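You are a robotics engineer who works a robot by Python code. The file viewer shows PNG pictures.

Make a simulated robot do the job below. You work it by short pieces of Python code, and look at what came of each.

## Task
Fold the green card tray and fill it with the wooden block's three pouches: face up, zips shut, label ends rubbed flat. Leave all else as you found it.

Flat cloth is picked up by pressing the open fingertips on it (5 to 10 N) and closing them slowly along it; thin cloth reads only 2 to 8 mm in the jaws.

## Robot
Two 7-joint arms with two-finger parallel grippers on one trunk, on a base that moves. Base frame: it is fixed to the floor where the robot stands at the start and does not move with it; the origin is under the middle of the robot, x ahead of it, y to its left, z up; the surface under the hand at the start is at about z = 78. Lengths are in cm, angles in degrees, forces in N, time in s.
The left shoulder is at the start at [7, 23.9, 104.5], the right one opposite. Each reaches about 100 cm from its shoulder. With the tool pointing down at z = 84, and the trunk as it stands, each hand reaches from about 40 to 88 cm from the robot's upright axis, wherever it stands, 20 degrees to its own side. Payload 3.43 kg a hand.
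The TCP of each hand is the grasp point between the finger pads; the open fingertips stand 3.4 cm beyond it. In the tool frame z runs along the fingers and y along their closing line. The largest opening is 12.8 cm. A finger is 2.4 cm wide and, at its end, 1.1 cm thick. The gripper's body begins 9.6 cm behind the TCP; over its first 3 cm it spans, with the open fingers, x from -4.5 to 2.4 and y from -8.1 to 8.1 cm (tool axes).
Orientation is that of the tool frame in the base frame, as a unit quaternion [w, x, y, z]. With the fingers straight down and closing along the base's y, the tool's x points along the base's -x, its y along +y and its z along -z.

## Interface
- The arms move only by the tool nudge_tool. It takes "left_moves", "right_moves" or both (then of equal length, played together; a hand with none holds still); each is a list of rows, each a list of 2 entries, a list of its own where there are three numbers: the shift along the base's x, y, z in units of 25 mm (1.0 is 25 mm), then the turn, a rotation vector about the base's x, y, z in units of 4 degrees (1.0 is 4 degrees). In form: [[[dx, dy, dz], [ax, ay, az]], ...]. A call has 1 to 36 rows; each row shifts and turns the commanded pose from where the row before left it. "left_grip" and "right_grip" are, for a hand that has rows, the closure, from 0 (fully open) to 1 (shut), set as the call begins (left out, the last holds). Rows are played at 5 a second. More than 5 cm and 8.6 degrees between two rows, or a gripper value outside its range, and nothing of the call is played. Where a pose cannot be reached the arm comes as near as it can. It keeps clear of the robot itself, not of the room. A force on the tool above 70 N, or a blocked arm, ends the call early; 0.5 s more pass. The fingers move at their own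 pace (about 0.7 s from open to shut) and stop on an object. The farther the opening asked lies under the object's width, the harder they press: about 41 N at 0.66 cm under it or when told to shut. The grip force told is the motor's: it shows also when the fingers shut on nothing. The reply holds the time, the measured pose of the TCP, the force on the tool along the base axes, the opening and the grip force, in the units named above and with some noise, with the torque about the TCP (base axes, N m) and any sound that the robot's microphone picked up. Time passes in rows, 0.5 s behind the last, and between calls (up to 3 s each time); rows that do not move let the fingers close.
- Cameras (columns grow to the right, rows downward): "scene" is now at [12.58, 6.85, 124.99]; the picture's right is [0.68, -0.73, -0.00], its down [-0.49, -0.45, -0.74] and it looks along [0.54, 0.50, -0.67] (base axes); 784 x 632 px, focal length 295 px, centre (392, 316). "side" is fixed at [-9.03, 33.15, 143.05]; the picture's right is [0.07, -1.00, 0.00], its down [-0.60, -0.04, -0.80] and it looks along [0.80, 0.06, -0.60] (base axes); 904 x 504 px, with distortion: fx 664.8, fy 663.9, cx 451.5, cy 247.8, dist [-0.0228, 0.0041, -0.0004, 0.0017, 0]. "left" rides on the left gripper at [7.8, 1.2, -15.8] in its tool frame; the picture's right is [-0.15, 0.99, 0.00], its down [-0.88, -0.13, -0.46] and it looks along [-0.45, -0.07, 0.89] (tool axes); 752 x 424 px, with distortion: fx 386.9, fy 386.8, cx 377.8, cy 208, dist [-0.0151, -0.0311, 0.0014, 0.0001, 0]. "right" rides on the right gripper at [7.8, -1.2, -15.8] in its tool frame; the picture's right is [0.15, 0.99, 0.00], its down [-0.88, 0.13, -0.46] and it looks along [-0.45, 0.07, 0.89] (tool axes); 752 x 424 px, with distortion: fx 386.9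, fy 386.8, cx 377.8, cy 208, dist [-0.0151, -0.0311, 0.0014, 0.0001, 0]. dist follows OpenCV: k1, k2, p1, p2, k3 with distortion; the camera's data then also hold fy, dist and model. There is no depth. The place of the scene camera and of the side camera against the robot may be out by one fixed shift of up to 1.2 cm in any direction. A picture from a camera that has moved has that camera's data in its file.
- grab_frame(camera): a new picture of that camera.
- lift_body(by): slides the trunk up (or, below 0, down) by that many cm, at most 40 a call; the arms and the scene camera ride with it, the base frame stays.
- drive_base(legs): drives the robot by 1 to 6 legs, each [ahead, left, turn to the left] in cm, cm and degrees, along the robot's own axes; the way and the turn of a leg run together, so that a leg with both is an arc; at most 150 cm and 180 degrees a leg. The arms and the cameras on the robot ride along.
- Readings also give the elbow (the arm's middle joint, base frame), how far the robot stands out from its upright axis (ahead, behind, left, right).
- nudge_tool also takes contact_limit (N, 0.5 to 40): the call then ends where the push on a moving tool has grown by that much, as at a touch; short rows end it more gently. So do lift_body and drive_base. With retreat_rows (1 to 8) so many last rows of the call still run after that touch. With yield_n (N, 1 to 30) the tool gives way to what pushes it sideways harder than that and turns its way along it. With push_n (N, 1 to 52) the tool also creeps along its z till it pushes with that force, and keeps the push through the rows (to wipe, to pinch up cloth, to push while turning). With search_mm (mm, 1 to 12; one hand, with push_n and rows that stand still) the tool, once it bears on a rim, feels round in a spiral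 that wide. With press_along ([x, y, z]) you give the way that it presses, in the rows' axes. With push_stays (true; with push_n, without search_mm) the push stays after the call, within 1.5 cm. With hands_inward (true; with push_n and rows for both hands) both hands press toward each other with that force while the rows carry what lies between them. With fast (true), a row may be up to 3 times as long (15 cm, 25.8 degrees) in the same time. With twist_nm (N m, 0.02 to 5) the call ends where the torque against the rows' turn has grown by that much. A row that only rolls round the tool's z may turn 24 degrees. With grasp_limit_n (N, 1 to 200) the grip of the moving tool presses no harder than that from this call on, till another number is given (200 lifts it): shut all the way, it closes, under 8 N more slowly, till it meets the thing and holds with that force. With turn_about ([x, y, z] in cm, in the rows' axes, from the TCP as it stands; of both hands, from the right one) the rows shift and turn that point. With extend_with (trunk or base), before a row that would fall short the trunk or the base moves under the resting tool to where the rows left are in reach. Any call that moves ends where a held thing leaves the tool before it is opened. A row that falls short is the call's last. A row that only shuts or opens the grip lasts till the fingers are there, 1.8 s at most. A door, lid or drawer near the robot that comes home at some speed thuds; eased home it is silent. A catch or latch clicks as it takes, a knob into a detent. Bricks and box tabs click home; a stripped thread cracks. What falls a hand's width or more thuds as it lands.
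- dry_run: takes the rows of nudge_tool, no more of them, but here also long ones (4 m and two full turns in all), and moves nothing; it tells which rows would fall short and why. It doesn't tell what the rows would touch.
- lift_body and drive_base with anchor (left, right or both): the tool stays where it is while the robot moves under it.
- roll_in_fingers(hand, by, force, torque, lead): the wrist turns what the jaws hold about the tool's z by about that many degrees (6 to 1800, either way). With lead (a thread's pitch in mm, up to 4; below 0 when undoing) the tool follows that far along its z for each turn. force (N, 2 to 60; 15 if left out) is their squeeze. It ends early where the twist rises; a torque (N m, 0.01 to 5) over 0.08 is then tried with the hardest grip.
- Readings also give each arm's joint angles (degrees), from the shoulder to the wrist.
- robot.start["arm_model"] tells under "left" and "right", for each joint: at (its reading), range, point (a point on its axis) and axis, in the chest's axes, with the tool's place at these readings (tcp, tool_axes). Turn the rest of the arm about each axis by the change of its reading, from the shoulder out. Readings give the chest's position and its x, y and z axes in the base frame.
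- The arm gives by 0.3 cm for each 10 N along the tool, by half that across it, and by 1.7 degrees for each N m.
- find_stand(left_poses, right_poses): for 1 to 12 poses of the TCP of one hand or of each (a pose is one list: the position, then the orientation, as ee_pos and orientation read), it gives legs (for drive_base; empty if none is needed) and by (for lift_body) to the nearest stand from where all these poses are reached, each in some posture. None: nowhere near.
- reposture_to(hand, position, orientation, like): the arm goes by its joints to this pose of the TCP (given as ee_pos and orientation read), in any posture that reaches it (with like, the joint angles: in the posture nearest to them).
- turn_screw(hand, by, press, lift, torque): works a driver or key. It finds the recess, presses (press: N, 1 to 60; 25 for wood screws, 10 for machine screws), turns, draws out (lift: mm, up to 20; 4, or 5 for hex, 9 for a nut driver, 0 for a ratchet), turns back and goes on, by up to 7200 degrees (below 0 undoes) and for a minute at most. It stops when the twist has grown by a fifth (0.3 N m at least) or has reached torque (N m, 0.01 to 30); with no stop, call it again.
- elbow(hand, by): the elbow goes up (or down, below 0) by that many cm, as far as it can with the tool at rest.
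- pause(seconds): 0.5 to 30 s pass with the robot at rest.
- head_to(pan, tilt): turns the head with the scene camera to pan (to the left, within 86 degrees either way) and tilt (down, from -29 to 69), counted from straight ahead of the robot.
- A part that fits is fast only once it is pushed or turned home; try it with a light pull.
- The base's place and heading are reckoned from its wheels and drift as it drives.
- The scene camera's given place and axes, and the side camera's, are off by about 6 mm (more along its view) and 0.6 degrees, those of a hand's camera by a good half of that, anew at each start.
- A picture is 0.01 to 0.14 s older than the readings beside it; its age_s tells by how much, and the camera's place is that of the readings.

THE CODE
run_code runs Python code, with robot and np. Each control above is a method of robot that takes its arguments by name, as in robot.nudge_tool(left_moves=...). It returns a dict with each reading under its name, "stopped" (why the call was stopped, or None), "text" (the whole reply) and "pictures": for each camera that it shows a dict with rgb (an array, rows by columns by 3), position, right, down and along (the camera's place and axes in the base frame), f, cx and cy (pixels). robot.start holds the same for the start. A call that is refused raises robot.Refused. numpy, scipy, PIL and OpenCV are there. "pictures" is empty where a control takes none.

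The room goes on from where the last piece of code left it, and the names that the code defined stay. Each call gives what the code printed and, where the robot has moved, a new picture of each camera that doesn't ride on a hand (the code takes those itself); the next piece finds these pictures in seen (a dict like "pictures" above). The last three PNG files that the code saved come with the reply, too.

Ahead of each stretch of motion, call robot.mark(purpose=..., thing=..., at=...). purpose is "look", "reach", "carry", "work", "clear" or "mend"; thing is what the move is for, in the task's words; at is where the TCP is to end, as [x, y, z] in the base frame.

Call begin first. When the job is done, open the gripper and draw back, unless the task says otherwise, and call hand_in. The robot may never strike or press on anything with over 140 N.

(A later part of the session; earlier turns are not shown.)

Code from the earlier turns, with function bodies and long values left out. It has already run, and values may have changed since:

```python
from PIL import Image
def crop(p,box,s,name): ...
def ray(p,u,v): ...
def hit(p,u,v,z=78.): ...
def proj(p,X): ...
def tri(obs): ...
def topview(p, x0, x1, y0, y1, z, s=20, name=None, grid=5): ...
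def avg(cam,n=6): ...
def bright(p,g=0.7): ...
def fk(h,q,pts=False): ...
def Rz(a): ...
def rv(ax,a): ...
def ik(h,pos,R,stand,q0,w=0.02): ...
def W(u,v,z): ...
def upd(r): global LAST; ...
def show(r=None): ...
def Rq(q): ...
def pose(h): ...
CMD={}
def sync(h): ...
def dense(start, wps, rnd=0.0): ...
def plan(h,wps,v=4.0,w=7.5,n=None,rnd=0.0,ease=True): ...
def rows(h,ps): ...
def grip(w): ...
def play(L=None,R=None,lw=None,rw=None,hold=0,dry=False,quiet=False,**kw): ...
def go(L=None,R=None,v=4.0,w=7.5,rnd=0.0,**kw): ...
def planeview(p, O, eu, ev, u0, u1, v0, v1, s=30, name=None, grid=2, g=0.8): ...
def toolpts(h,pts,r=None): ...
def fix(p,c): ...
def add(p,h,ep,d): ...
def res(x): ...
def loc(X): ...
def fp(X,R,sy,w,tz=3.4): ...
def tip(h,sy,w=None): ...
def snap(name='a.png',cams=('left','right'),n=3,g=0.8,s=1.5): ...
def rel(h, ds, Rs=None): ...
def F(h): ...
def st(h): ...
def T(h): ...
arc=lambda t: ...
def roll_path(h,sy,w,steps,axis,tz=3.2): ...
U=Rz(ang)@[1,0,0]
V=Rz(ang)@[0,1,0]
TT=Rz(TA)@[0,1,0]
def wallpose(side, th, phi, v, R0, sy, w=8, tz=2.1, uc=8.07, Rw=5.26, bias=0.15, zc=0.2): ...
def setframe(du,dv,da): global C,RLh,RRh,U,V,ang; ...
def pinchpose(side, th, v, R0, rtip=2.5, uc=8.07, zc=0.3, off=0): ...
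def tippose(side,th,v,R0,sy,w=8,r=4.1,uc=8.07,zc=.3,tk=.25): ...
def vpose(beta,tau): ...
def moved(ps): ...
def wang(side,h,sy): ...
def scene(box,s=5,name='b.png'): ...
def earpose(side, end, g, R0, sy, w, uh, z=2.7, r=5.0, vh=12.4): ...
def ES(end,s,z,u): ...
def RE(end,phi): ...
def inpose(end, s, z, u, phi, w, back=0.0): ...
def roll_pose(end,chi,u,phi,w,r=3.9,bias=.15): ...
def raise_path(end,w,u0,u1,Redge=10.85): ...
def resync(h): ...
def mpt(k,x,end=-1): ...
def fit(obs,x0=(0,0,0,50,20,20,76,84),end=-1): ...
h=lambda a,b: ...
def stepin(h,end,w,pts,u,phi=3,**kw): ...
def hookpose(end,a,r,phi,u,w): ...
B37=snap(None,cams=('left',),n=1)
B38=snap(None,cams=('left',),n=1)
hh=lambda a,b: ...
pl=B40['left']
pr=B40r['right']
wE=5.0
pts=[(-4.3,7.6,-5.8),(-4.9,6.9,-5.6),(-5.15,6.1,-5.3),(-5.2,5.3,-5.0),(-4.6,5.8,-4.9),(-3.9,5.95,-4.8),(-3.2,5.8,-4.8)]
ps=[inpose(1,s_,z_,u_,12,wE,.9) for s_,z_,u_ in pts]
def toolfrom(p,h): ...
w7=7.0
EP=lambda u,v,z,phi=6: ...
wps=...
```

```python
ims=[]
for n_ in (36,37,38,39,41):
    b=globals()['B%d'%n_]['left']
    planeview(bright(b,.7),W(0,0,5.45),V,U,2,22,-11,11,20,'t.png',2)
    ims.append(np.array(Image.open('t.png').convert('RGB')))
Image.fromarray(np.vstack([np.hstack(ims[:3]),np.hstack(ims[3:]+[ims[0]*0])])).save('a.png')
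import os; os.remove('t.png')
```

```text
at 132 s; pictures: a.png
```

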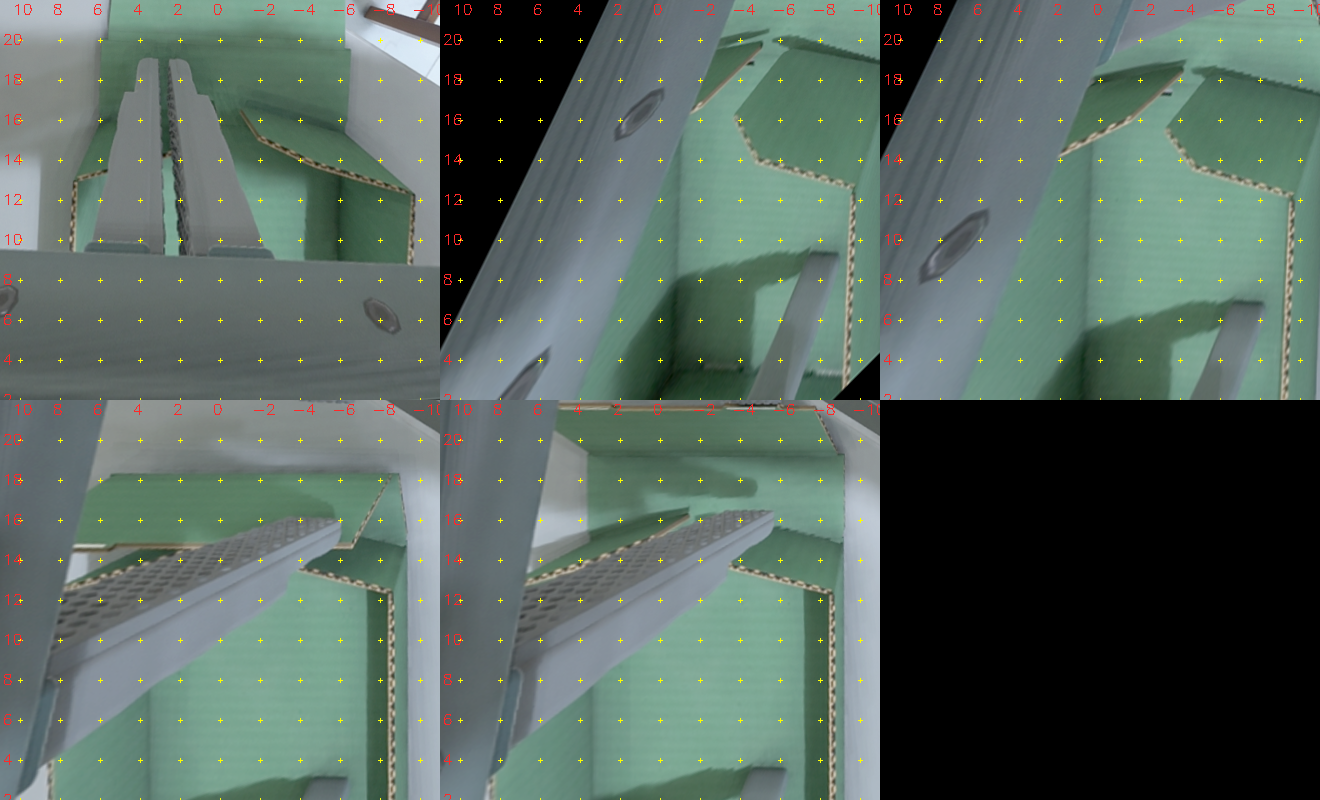

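```python
wps=[EP(-5.3,15.2,4.0),EP(-5.35,8.9,3.8),EP(-5.0,9.8,4.5),EP(-4.0,12.5,7.2),EP(5.1,16.5,7.2)]
robot.mark(purpose='mend',thing='green card tray, near left ear folded further in',at=list(wps[-1][0]))
go(L=wps,v=2.2,rnd=.5,lw=w7,quiet=True); st('left')
B42=snap('a.png',cams=('left','right'),s=1.5)
planeview(bright(B42['left'],.7),W(0,0,5.45),V,U,2,22,-11,11,30,'b.png',2);
```

```text
left tip- [ 5.21 16.71  7.33] tip+ [ 5.26 23.64  6.53] F [-0.56  0.58  0.5 ] Fother [-0.49 -4.88 13.3 ] None ['stops so far: 1, the hardest at 103 N']
at 135 s; pictures: scene, side, a.png, b.png
```

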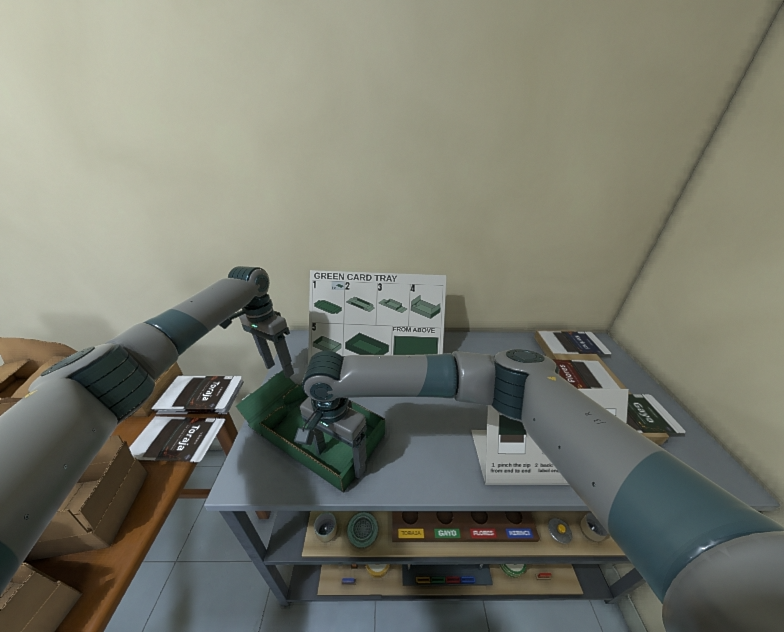

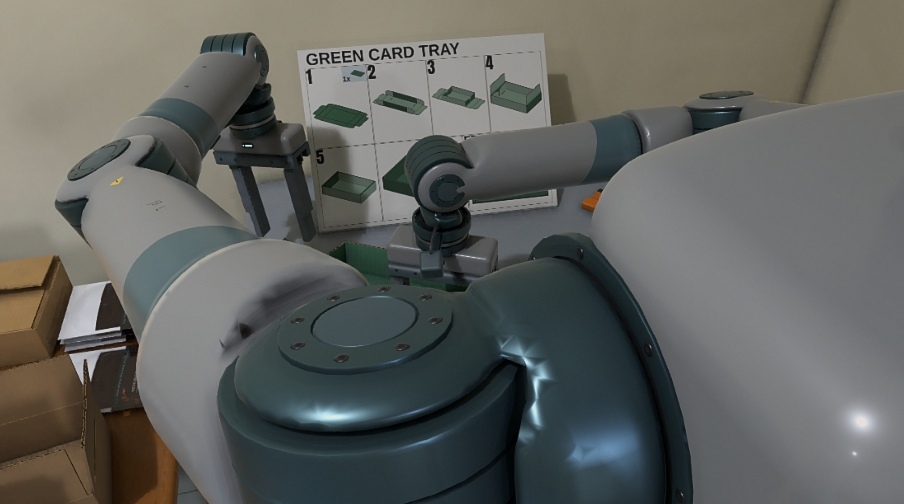

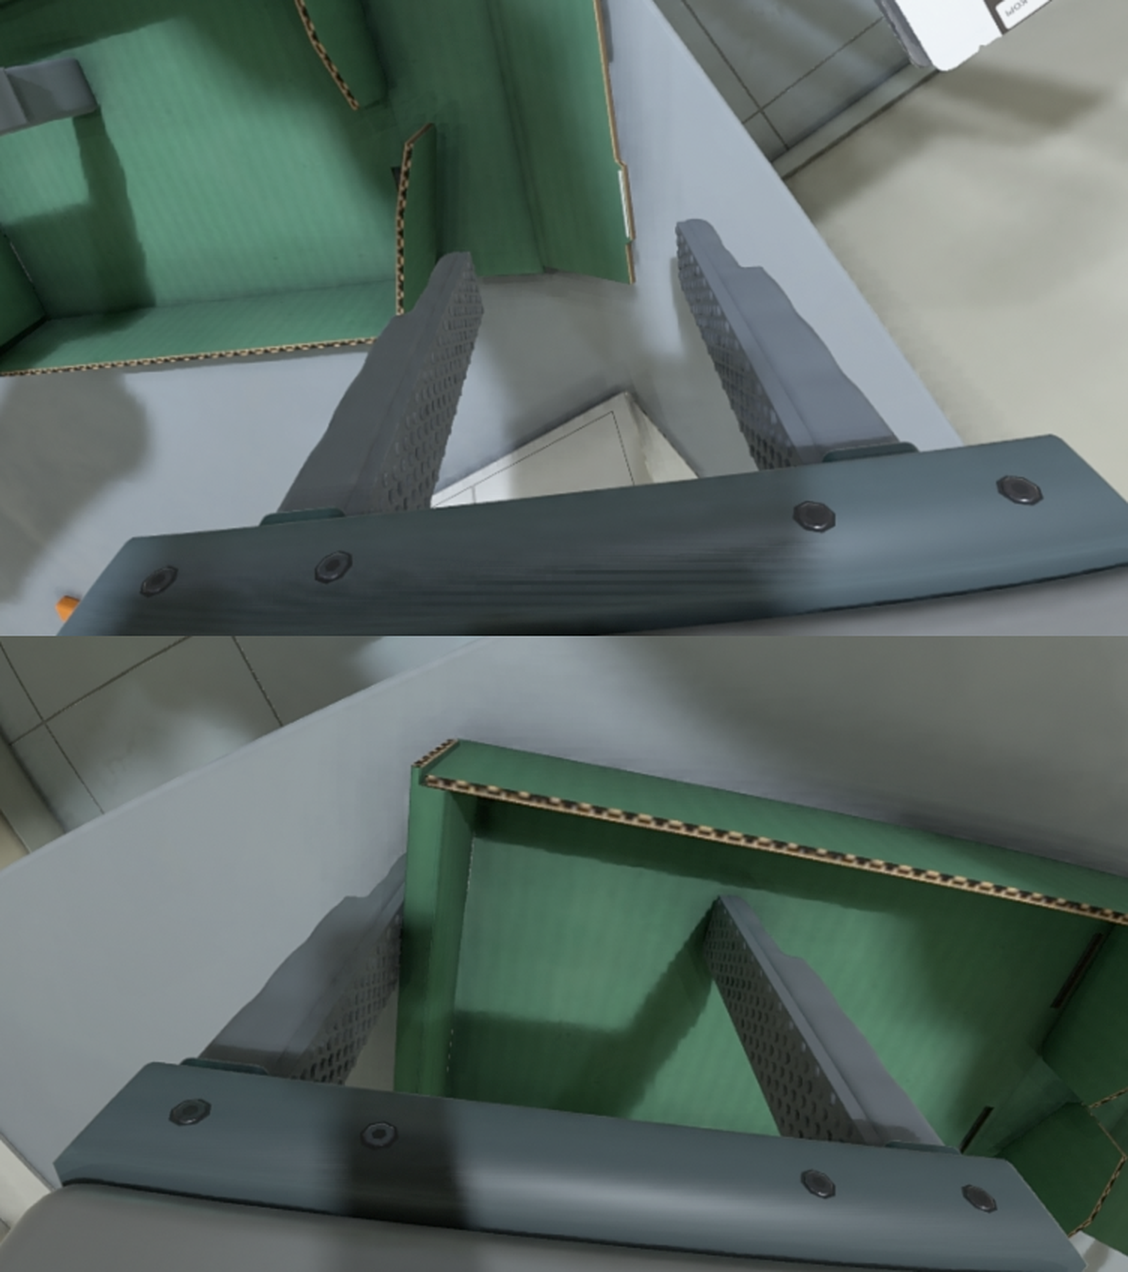

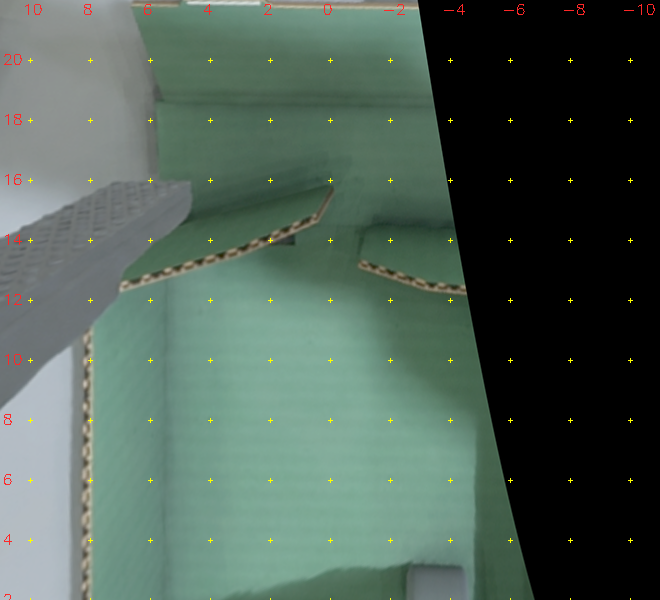

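```python
w7=2.0
wps=[EP(5.0,15.9,4.0),EP(5.05,8.7,3.8),EP(4.7,9.3,4.6),EP(4.0,11.0,7.4),EP(-3.0,22.5,7.0,14),EP(-4.0,24.5,6.0,16)]
robot.mark(purpose='mend',thing='green card tray, far left ear folded further in',at=list(wps[-1][0]))
ps=plan('left',wps,2.2,7.5,None,.5)
ps=[CMD['left']]+ps
play(L=ps,lw=w7,quiet=True); st('left')
B43=snap('a.png',cams=('left',),s=2)
B43r=snap('b.png',cams=('right',),s=2)
```

```text
left tip- [-3.96 24.52  6.03] tip+ [-3.94 26.45  5.46] F [ 0.07  0.53 -0.7 ] Fother [-0.35 -4.64 13.6 ] None ['stops so far: 1, the hardest at 103 N']
at 139 s; pictures: scene, side, a.png, b.png
```

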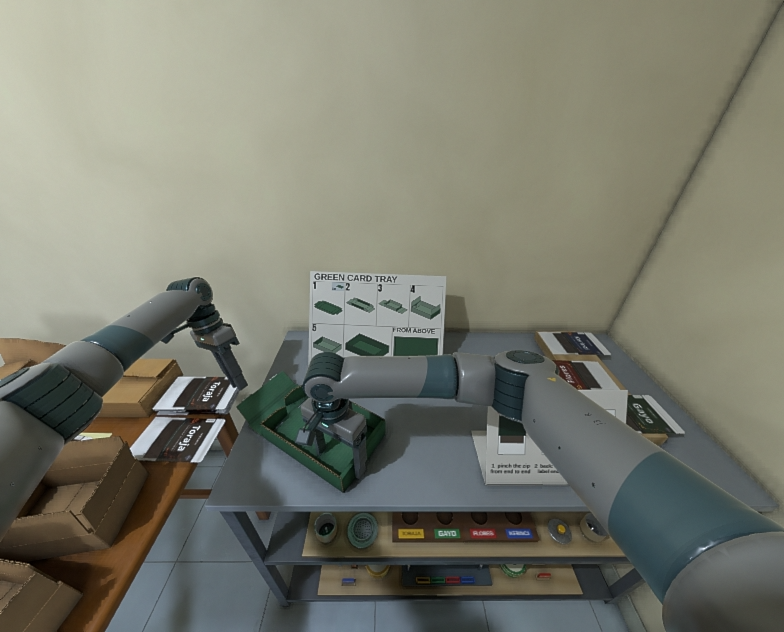

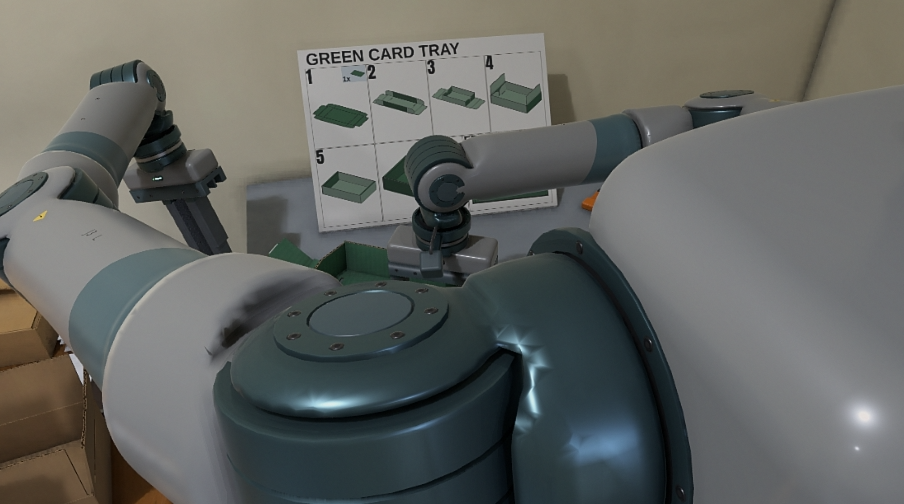

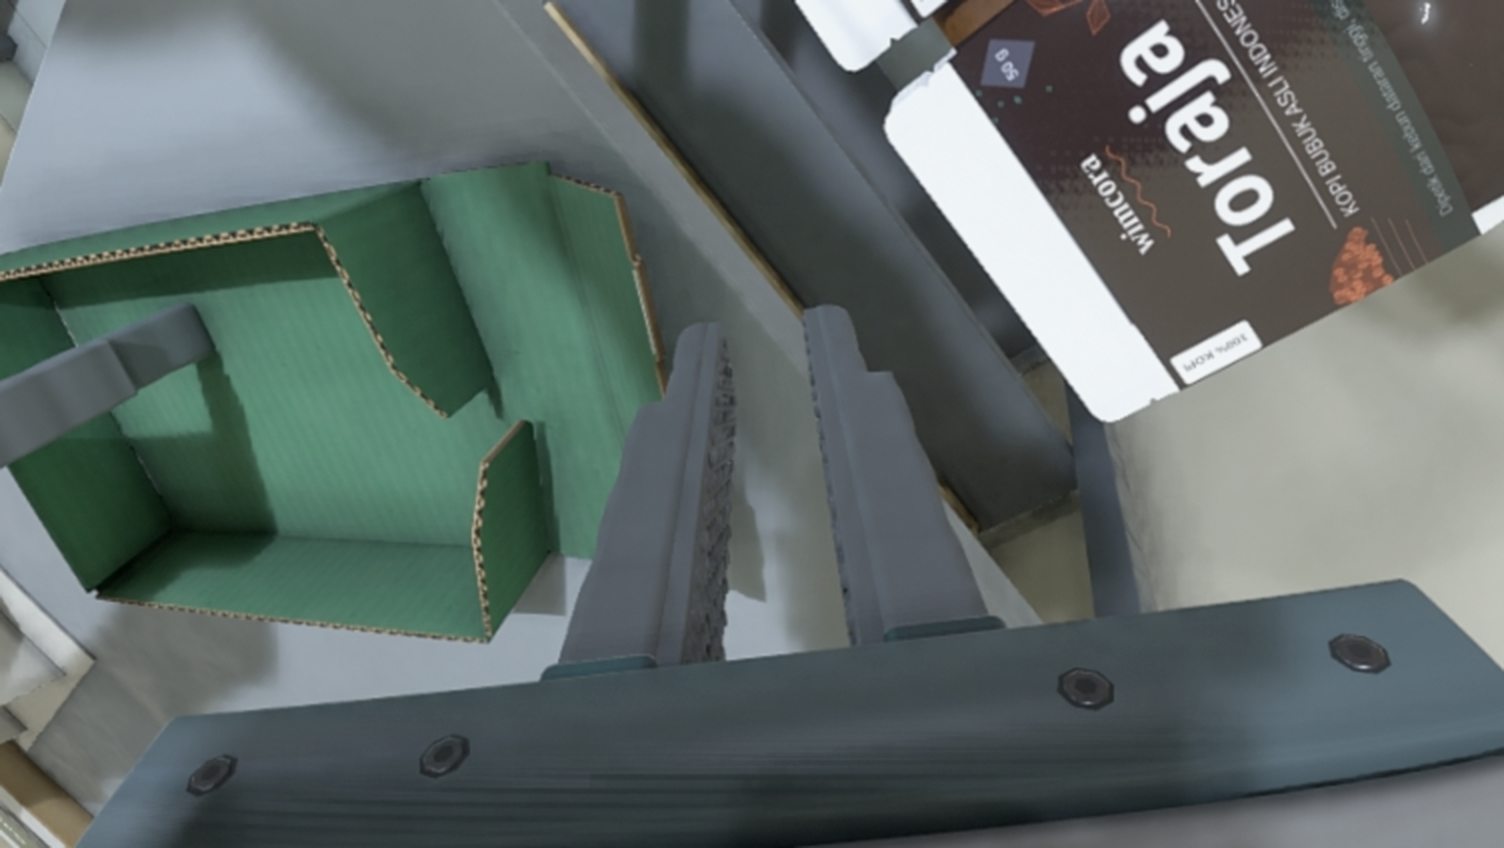

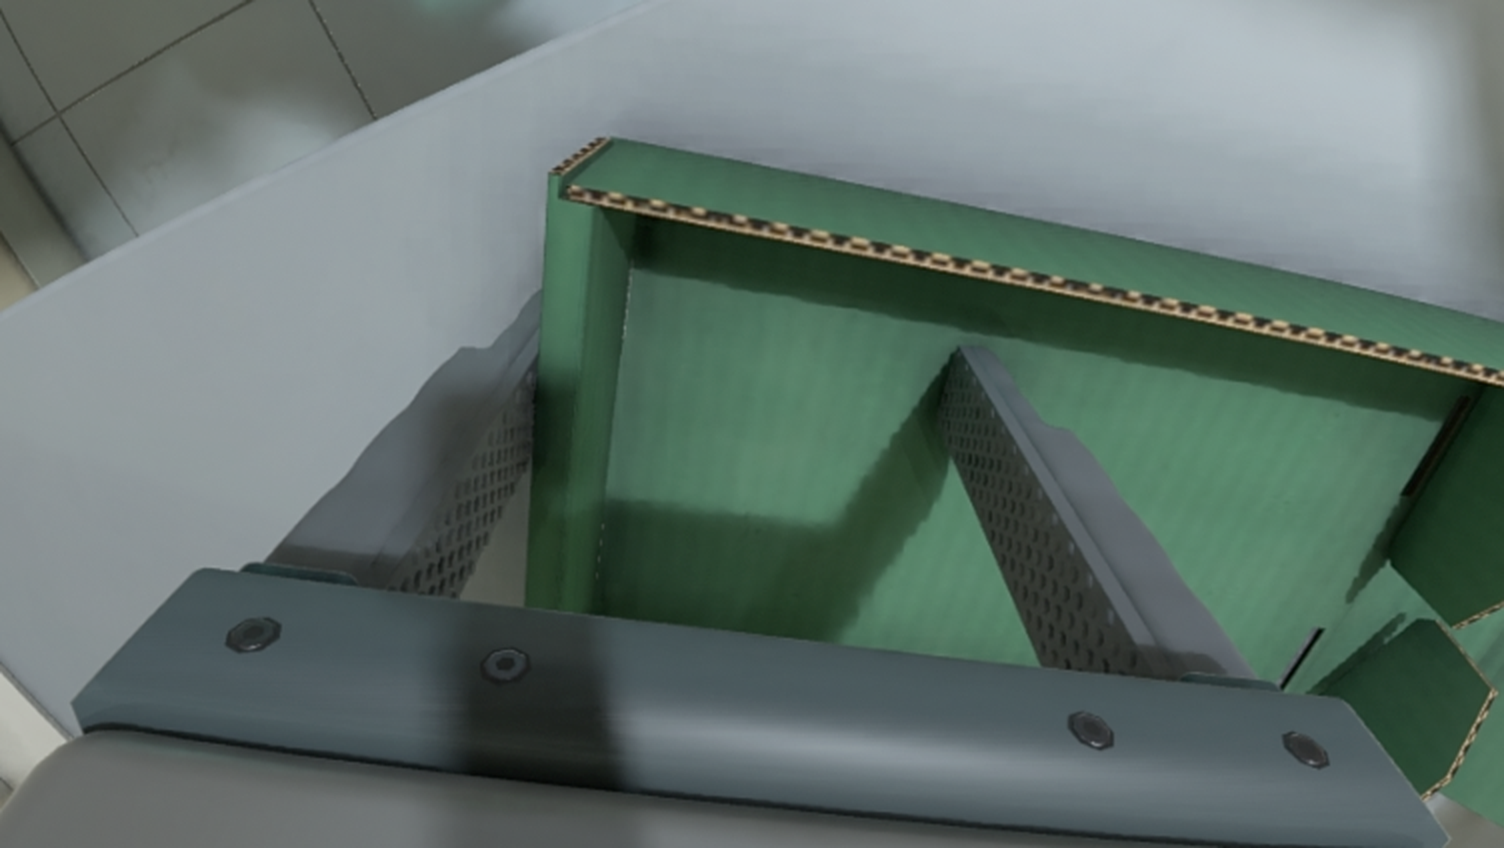

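```python
pl=B43['left'];pr=B43r['right']
obs=[(pl,'h0N',hh(425,180)),(pl,'h1N',hh(548,162)),(pl,'h3N',hh(620,196)),(pl,'wNL',hh(317,227)),(pl,('wNL','wNR'),hh(10,275)),(pl,'wFL',hh(487,640)),(pl,('wFL','wFR'),hh(110,598)),
(pl,('(8.07,-10,.3)','(8.07,10,.3)'),hh(175,530)),(pl,('(8.07,-10,.3)','(8.07,10,.3)'),hh(465,546)),(pl,'h0F',hh(555,553)),
(pr,'sNL',hh(1436,446)),(pr,('wNL','wNR'),hh(1490,375)),(pr,('wNL','wNR'),hh(600,198)),(pr,('sNL','sFL'),hh(1300,660))]
x=fit(obs,(0,0,0,2,20,20,90,90),end=1)
for uv in [(317,227),(392,365),(487,640),(476,530)]: print('Ltop',uv,loc(hit(pl,*hh(*uv),83.45)))
for uv in [(1425,620),(1390,562),(1315,692)]: print('Rbot',uv,loc(hit(pr,*hh(*uv),78.8)))
for a,b in [((535,432),(1428,618)),((485,462),(1495,690)),((447,415),(1455,628)),((492,385),(1390,563))]: 
    print(loc(tri([(pl,*hh(*a)),(pr,*hh(*b))])[0]) if False else '', end='')
```

```text
{'du': -0.3, 'dv': -0.54, 'da': 0.68, 'th': 5.6, 'b1': 20.05, 'b2': 17.85, 'tn': 91.02, 'tf': 86.99} [ 1.2 -0.7 -0.2  0.  -0.3 -1.2 -2.8 -2.2  1.3 -0.8 -0.1  0.6 -1.3 -0.7  0.3 -0.4  0.6  1.5  4.5 -2.1  0.6]
Ltop (317, 227) [-8.35 11.89  5.45]
Ltop (392, 365) [-3.77 12.7   5.45]
Ltop (487, 640) [ 8.   12.02  5.45]
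Ltop (476, 530) [ 2.66 13.54  5.45]
Rbot (1425, 620) [ 0.77 14.13  0.8 ]
Rbot (1390, 562) [-1.09 11.6   0.8 ]
Rbot (1315, 692) [ 4.32 12.1   0.8 ]
at 139 s; pictures: none, as the robot has not moved
```

```python
Image.fromarray(bright(pl,.6)['rgb']).crop((170,130,320,340)).resize((900,1260),Image.LANCZOS).save('a.png')
Image.fromarray(bright(pr,.6)['rgb']).crop((632,200,752,410)).resize((720,1260),Image.LANCZOS).save('b.png')
for a,b in [((535,432),(1428,618)),((525,420),(1495,690)),((485,462),(1495,690)),((476,530),(1450,785)),((447,415),(1455,628)),((492,385),(1390,563))]: 
    X,e=tri([(pl,*hh(*a)),(pr,*hh(*b))]); print(a,b,loc(X),e)
```

```text
(535, 432) (1428, 618) [ 0.81 13.98  1.09] [0.27, 0.27]
(525, 420) (1495, 690) [ 0.37 14.82  3.14] [0.78, 0.78]
(485, 462) (1495, 690) [ 0.58 13.83  4.18] [0.03, 0.03]
(476, 530) (1450, 785) [ 3.08 13.17  5.22] [0.19, 0.19]
(447, 415) (1455, 628) [-0.8  12.09  3.32] [0.03, 0.03]
(492, 385) (1390, 563) [-0.74 12.09  0.42] [0.09, 0.09]
at 139 s; pictures: a.png, b.png
```

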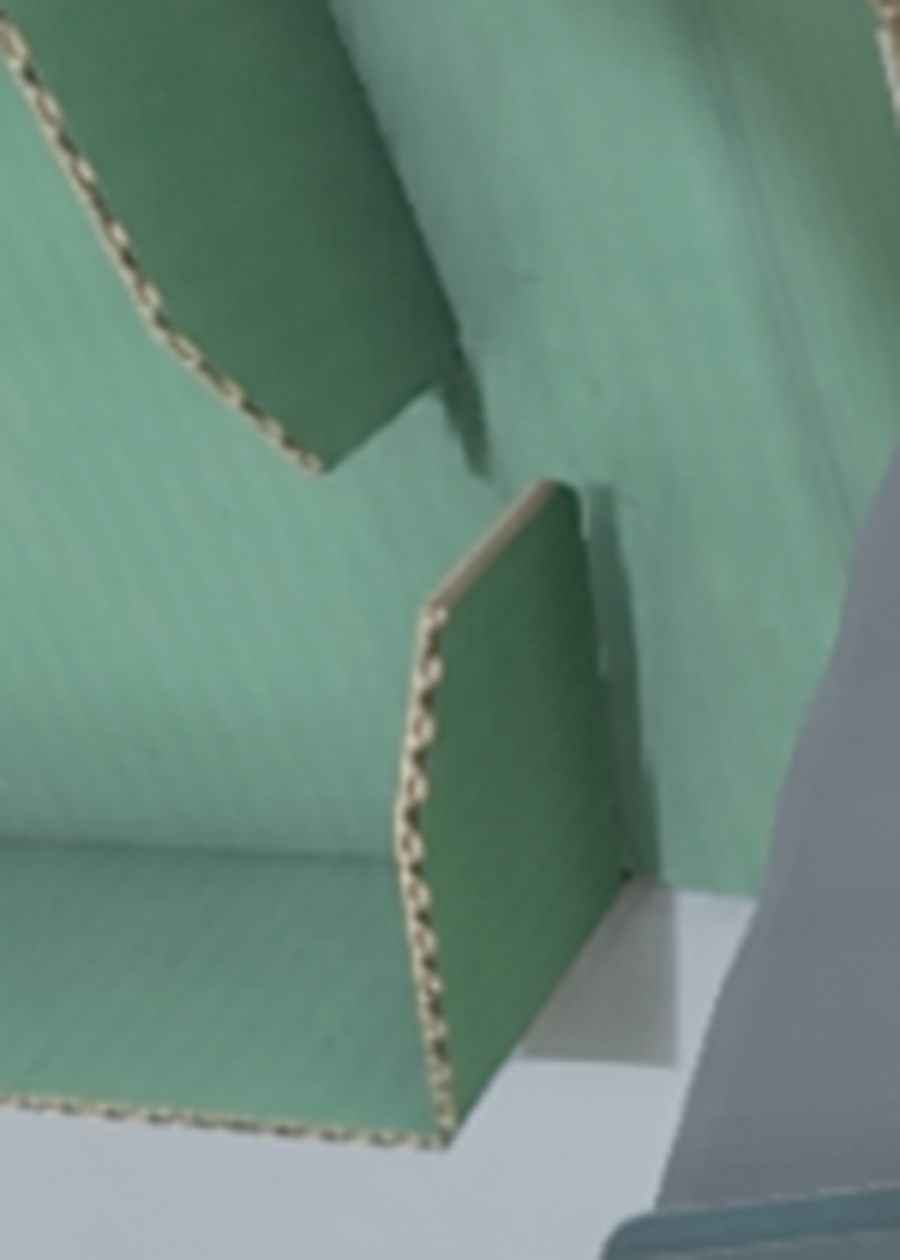

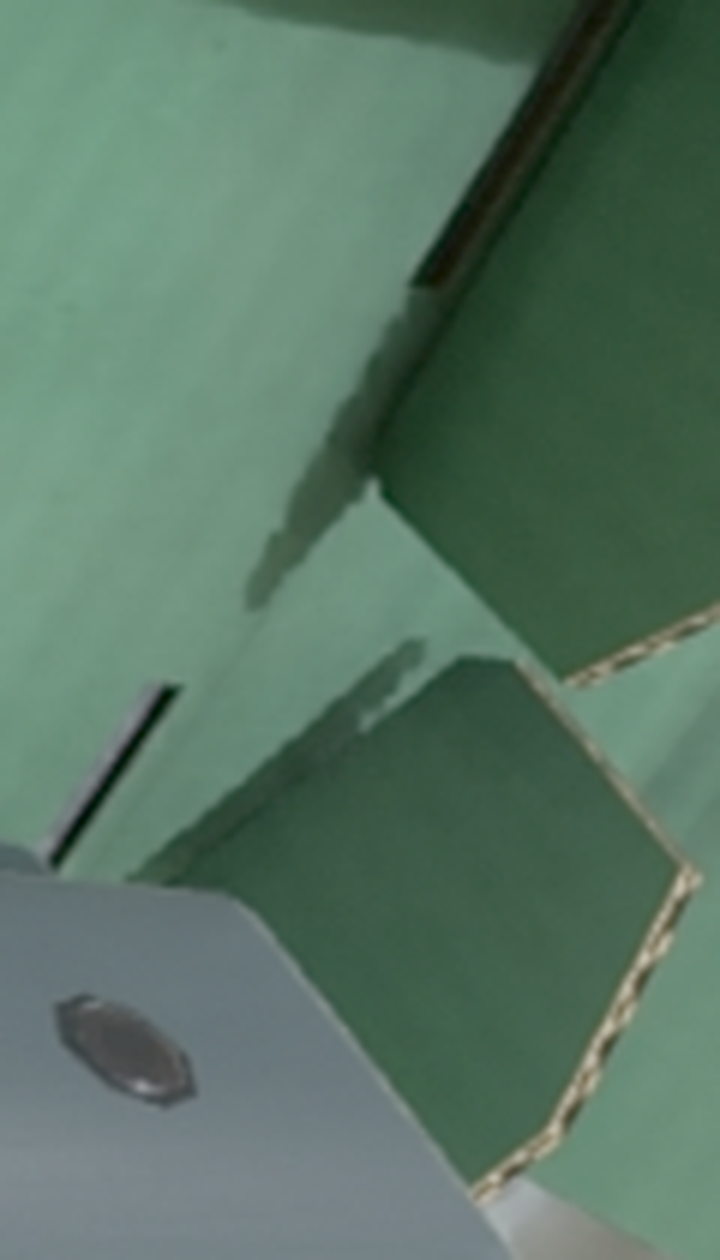

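```python
setframe(-0.3,-0.54,0.68)
w7=0.4
wps=[EP(0,21.0,7.0,12),EP(4.8,16.6,6.8,8),EP(5.0,16.0,3.6),EP(5.2,8.2,3.4),EP(6.45,7.4,3.4)]
ps=plan('left',wps,2.6,7.5,None,.5)
sv=CMD['left']; CMD['left']=ps[-1]
w2=[EP(5.0,8.4,3.5),EP(4.5,14.2,4.2),EP(3.5,16.0,6.8,8),EP(-3.0,23.5,6.6,14),EP(-4.0,24.2,5.0,16),inpose(1,-10.2,3.0,-4.2,16,w7,.9)]
ps2=plan('left',w2,2.8,7.5,None,.5); CMD['left']=sv
allp=ps+[ps[-1]]*2+ps2; print(len(allp))
robot.mark(purpose='mend',thing='green card tray, far left ear folded further in',at=list(allp[-1][0]))
play(L=allp,lw=w7,quiet=True); st('left')
B44=snap('a.png',cams=('left',),s=2)
B44r=snap('b.png',cams=('right',),s=2)
```

```text
24
    left tip- [-4.21 23.55  2.9 ] tip+ [-4.21 23.9   2.8 ] F [-0.46  1.02  0.1 ] Fother [ 0.37 -4.85 13.7 ] None ['stops so far: 1, the hardest at 103 N']
at 144 s; pictures: scene, side, a.png, b.png
```

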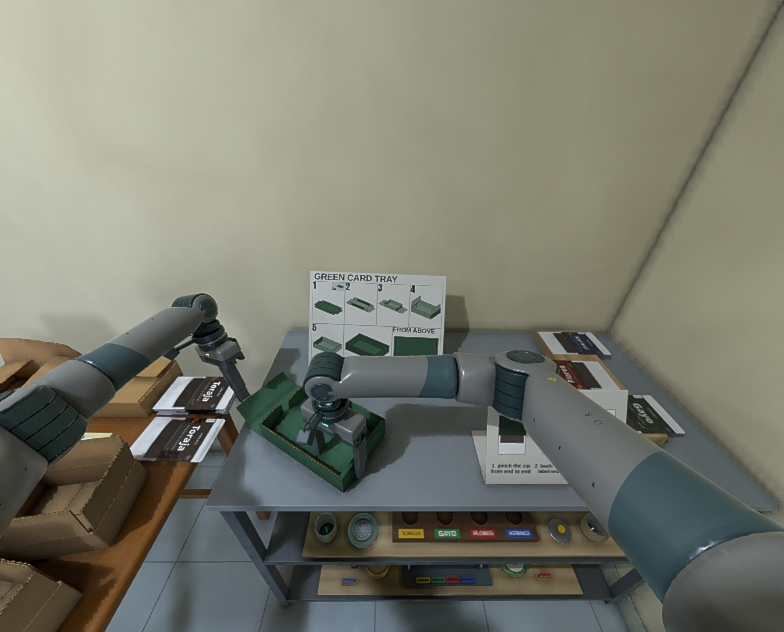

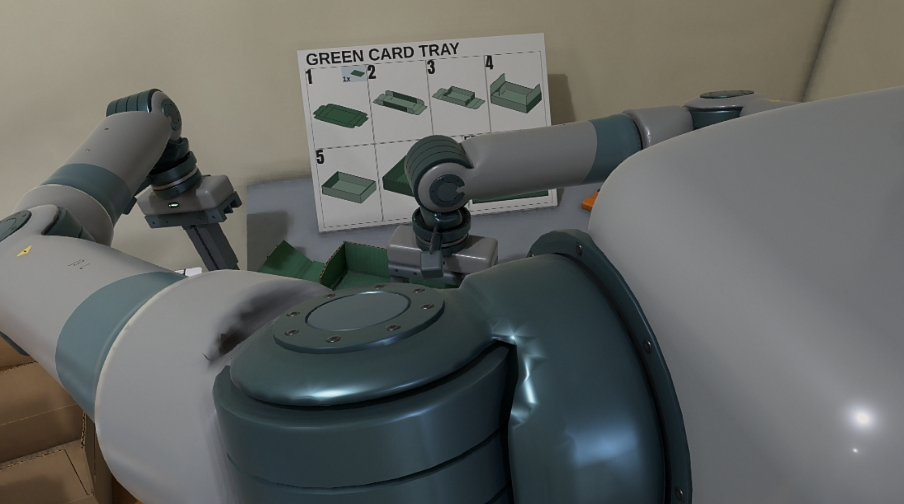

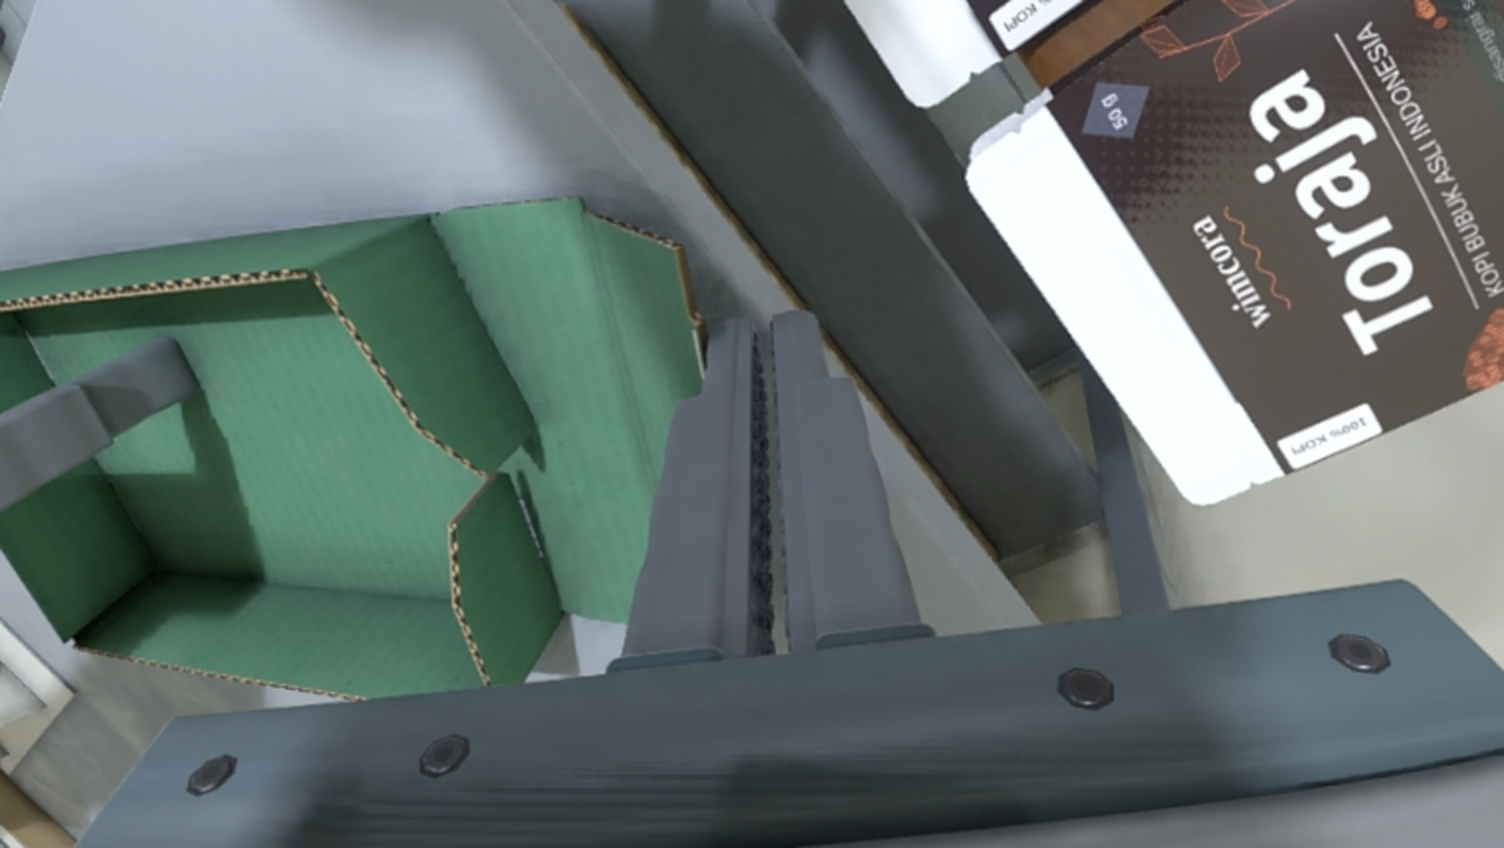

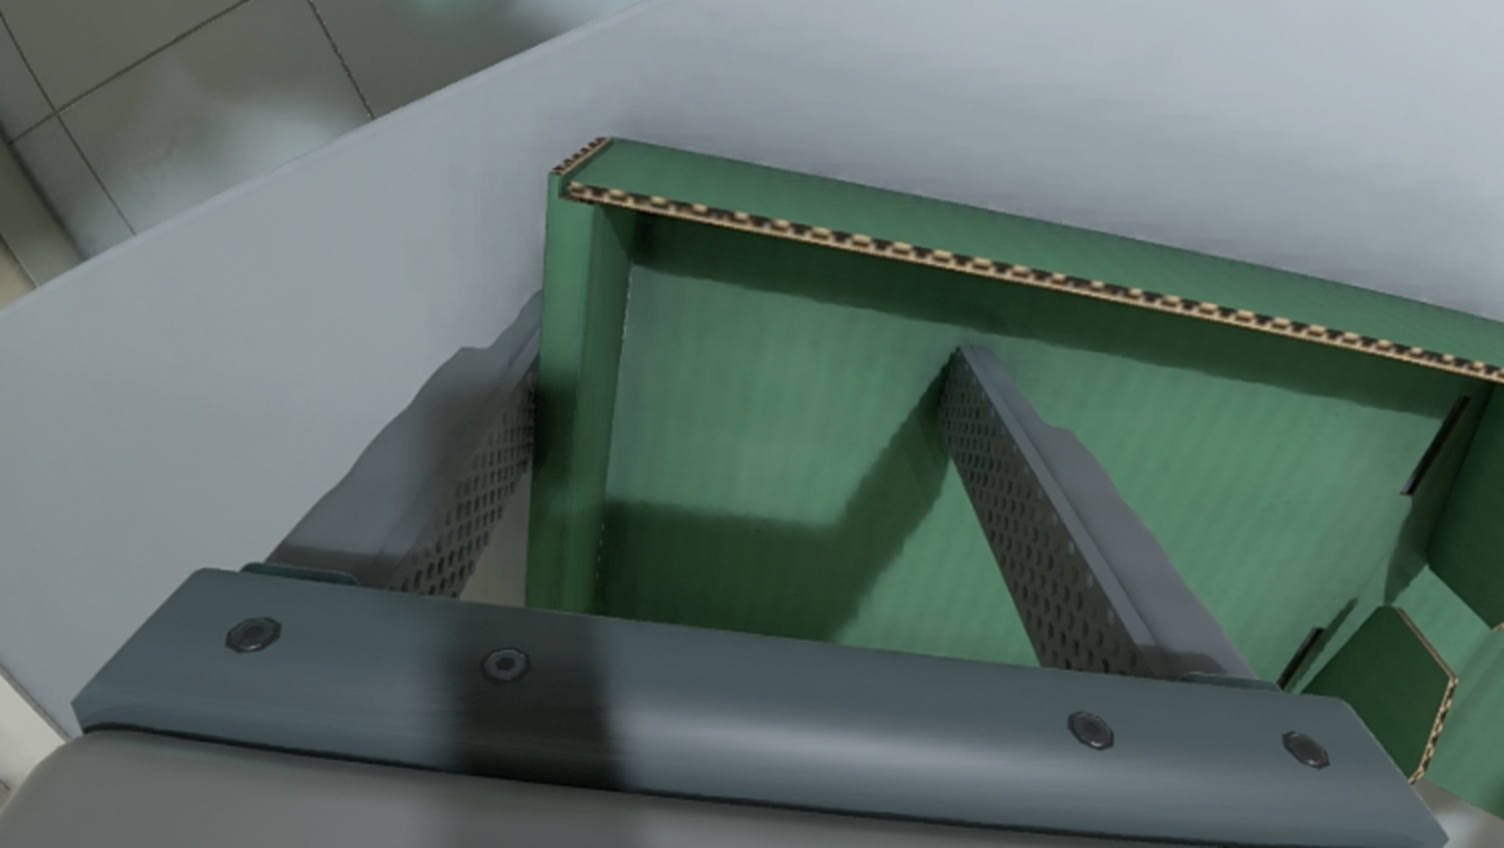

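```python
pl=B44['left'];pr=B44r['right']
for a,b in [((532,435),(1428,567)),((487,475),(1497,630)),((452,523),(1455,680)),((497,474),(1398,610))]: 
    X,e=tri([(pl,*hh(*a)),(pr,*hh(*b))]); print(a,b,loc(X),e)
obs=[(pl,'h0N',hh(436,213)),(pl,'h1N',hh(581,198)),(pl,'h3N',hh(680,246)),(pl,'wNL',hh(310,273)),(pl,('wNL','wNR'),hh(10,305)),(pl,('wFL','wFR'),hh(90,648)),(pl,('wFL','wFR'),hh(350,696)),
(pl,('(8.07,-10,.3)','(8.07,10,.3)'),hh(158,573)),(pl,('(8.07,-10,.3)','(8.07,10,.3)'),hh(445,600)),(pl,'h0F',hh(566,612)),
(pr,'sNL',hh(1436,446)),(pr,('wNL','wNR'),hh(1490,372)),(pr,('wNL','wNR'),hh(600,195)),(pr,('sNL','sFL'),hh(1300,660))]
x=fit(obs,(0,0,0,2,20,20,90,90),end=1)
Image.fromarray(bright(pl,.6)['rgb']).crop((190,130,340,340)).resize((900,1260),Image.LANCZOS).save('a.png')
Image.fromarray(bright(pr,.6)['rgb']).crop((632,180,752,390)).resize((720,1260),Image.LANCZOS).save('b.png')
```

```text
(532, 435) (1428, 567) [-0.48 13.91  0.49] [0.12, 0.12]
(487, 475) (1497, 630) [-0.55 13.99  3.37] [0.03, 0.03]
(452, 523) (1455, 680) [ 0.78 12.71  4.18] [0.04, 0.04]
(497, 474) (1398, 610) [ 0.59 12.72  1.46] [0.08, 0.08]
{'du': -0.04, 'dv': 0.01, 'da': -0.04, 'th': 2.53, 'b1': 21.45, 'b2': 17.06, 'tn': 90.67, 'tf': 86.91} [ 0.1 -0.5 -0.6 -0.1 -0.4 -1.4 -2.9 -2.3  0.5  0.9 -0.8  0.1 -0.6  1.2  0.5  0.7  2.4  5.9 -2.5  1. ]
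at 144 s; pictures: a.png, b.png
```

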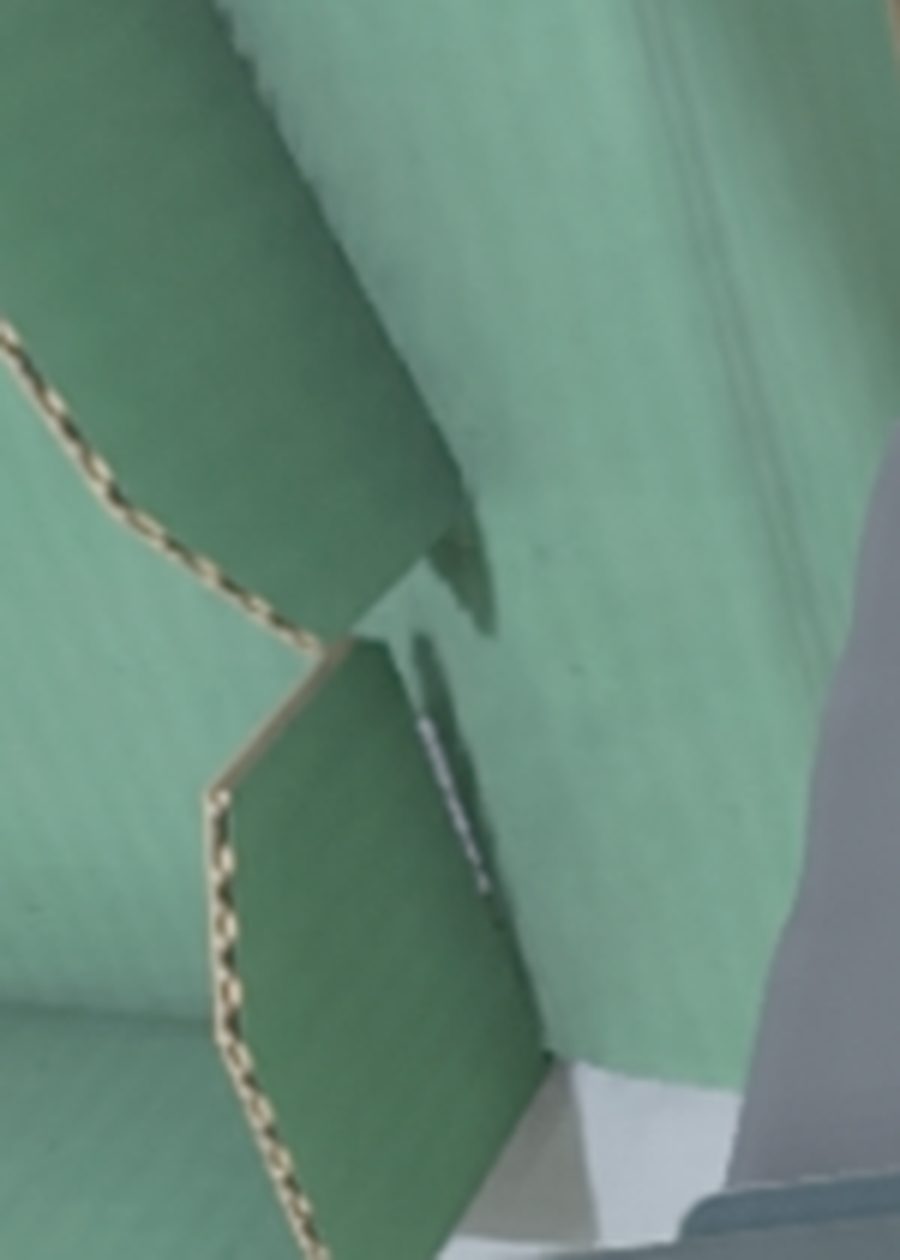

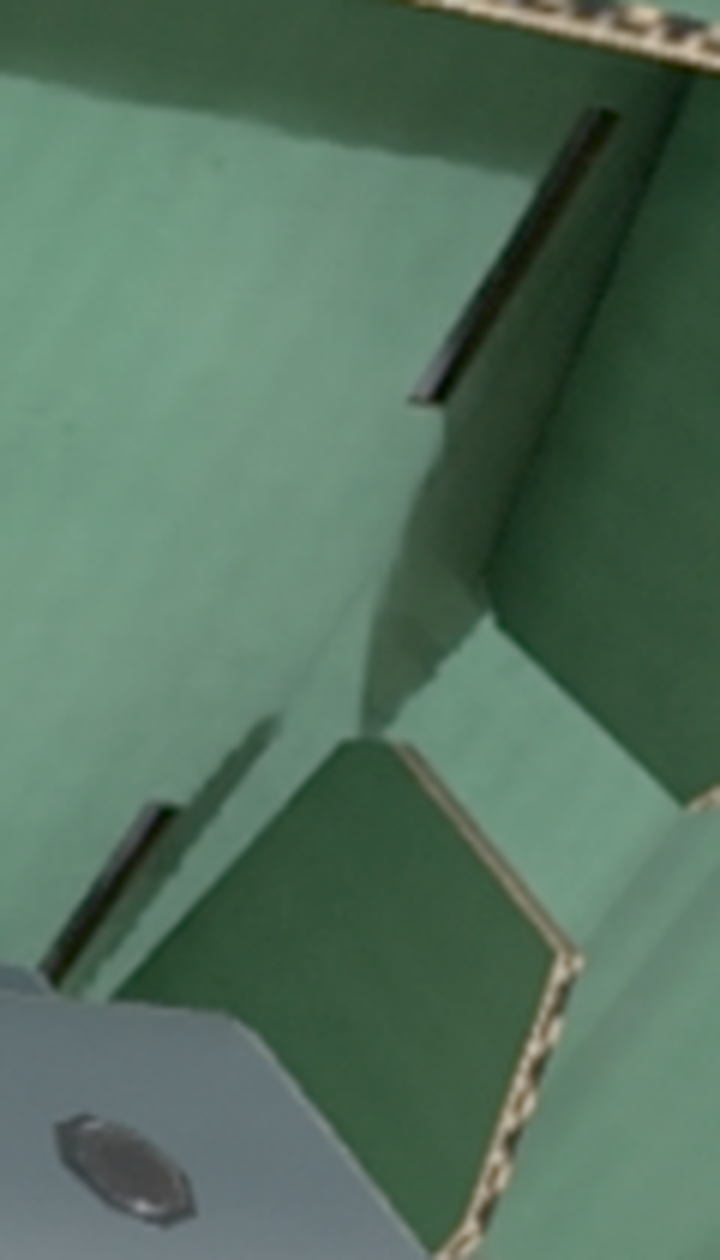

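```python
wps=[EP(-4.3,24.0,6.4,16),EP(-4.8,16.8,6.6,12),EP(-5.0,16.0,3.6,12),EP(-5.2,8.2,3.4,12),EP(-6.55,7.4,3.4,12)]
ps=plan('left',wps,2.8,7.5,None,.5)
sv=CMD['left']; CMD['left']=ps[-1]
w2=[EP(-5.0,8.4,3.5,12),EP(-4.6,14.2,4.2,12),EP(-4.4,16.5,6.6,12),EP(-4.2,23.5,6.6,14),EP(-4.2,24.2,5.0,16),inpose(1,-10.2,2.8,-4.2,16,w7,.9)]
ps2=plan('left',w2,2.8,7.5,None,.5); CMD['left']=sv
allp=ps+[ps[-1]]*2+ps2; print(len(allp))
robot.mark(purpose='mend',thing='green card tray, near left ear folded further in',at=list(allp[-1][0]))
play(L=allp,lw=w7,quiet=True); st('left')
B45=snap('a.png',cams=('left',),s=2)
B45r=snap('b.png',cams=('right',),s=2)
```

```text
21
    left tip- [-4.2  24.11  2.94] tip+ [-4.2  24.35  2.87] F [ 2.61 10.73  6.9 ] Fother [ 0.8  -5.36 14.  ] None ['stops so far: 1, the hardest at 103 N']
at 149 s; pictures: scene, side, a.png, b.png
```

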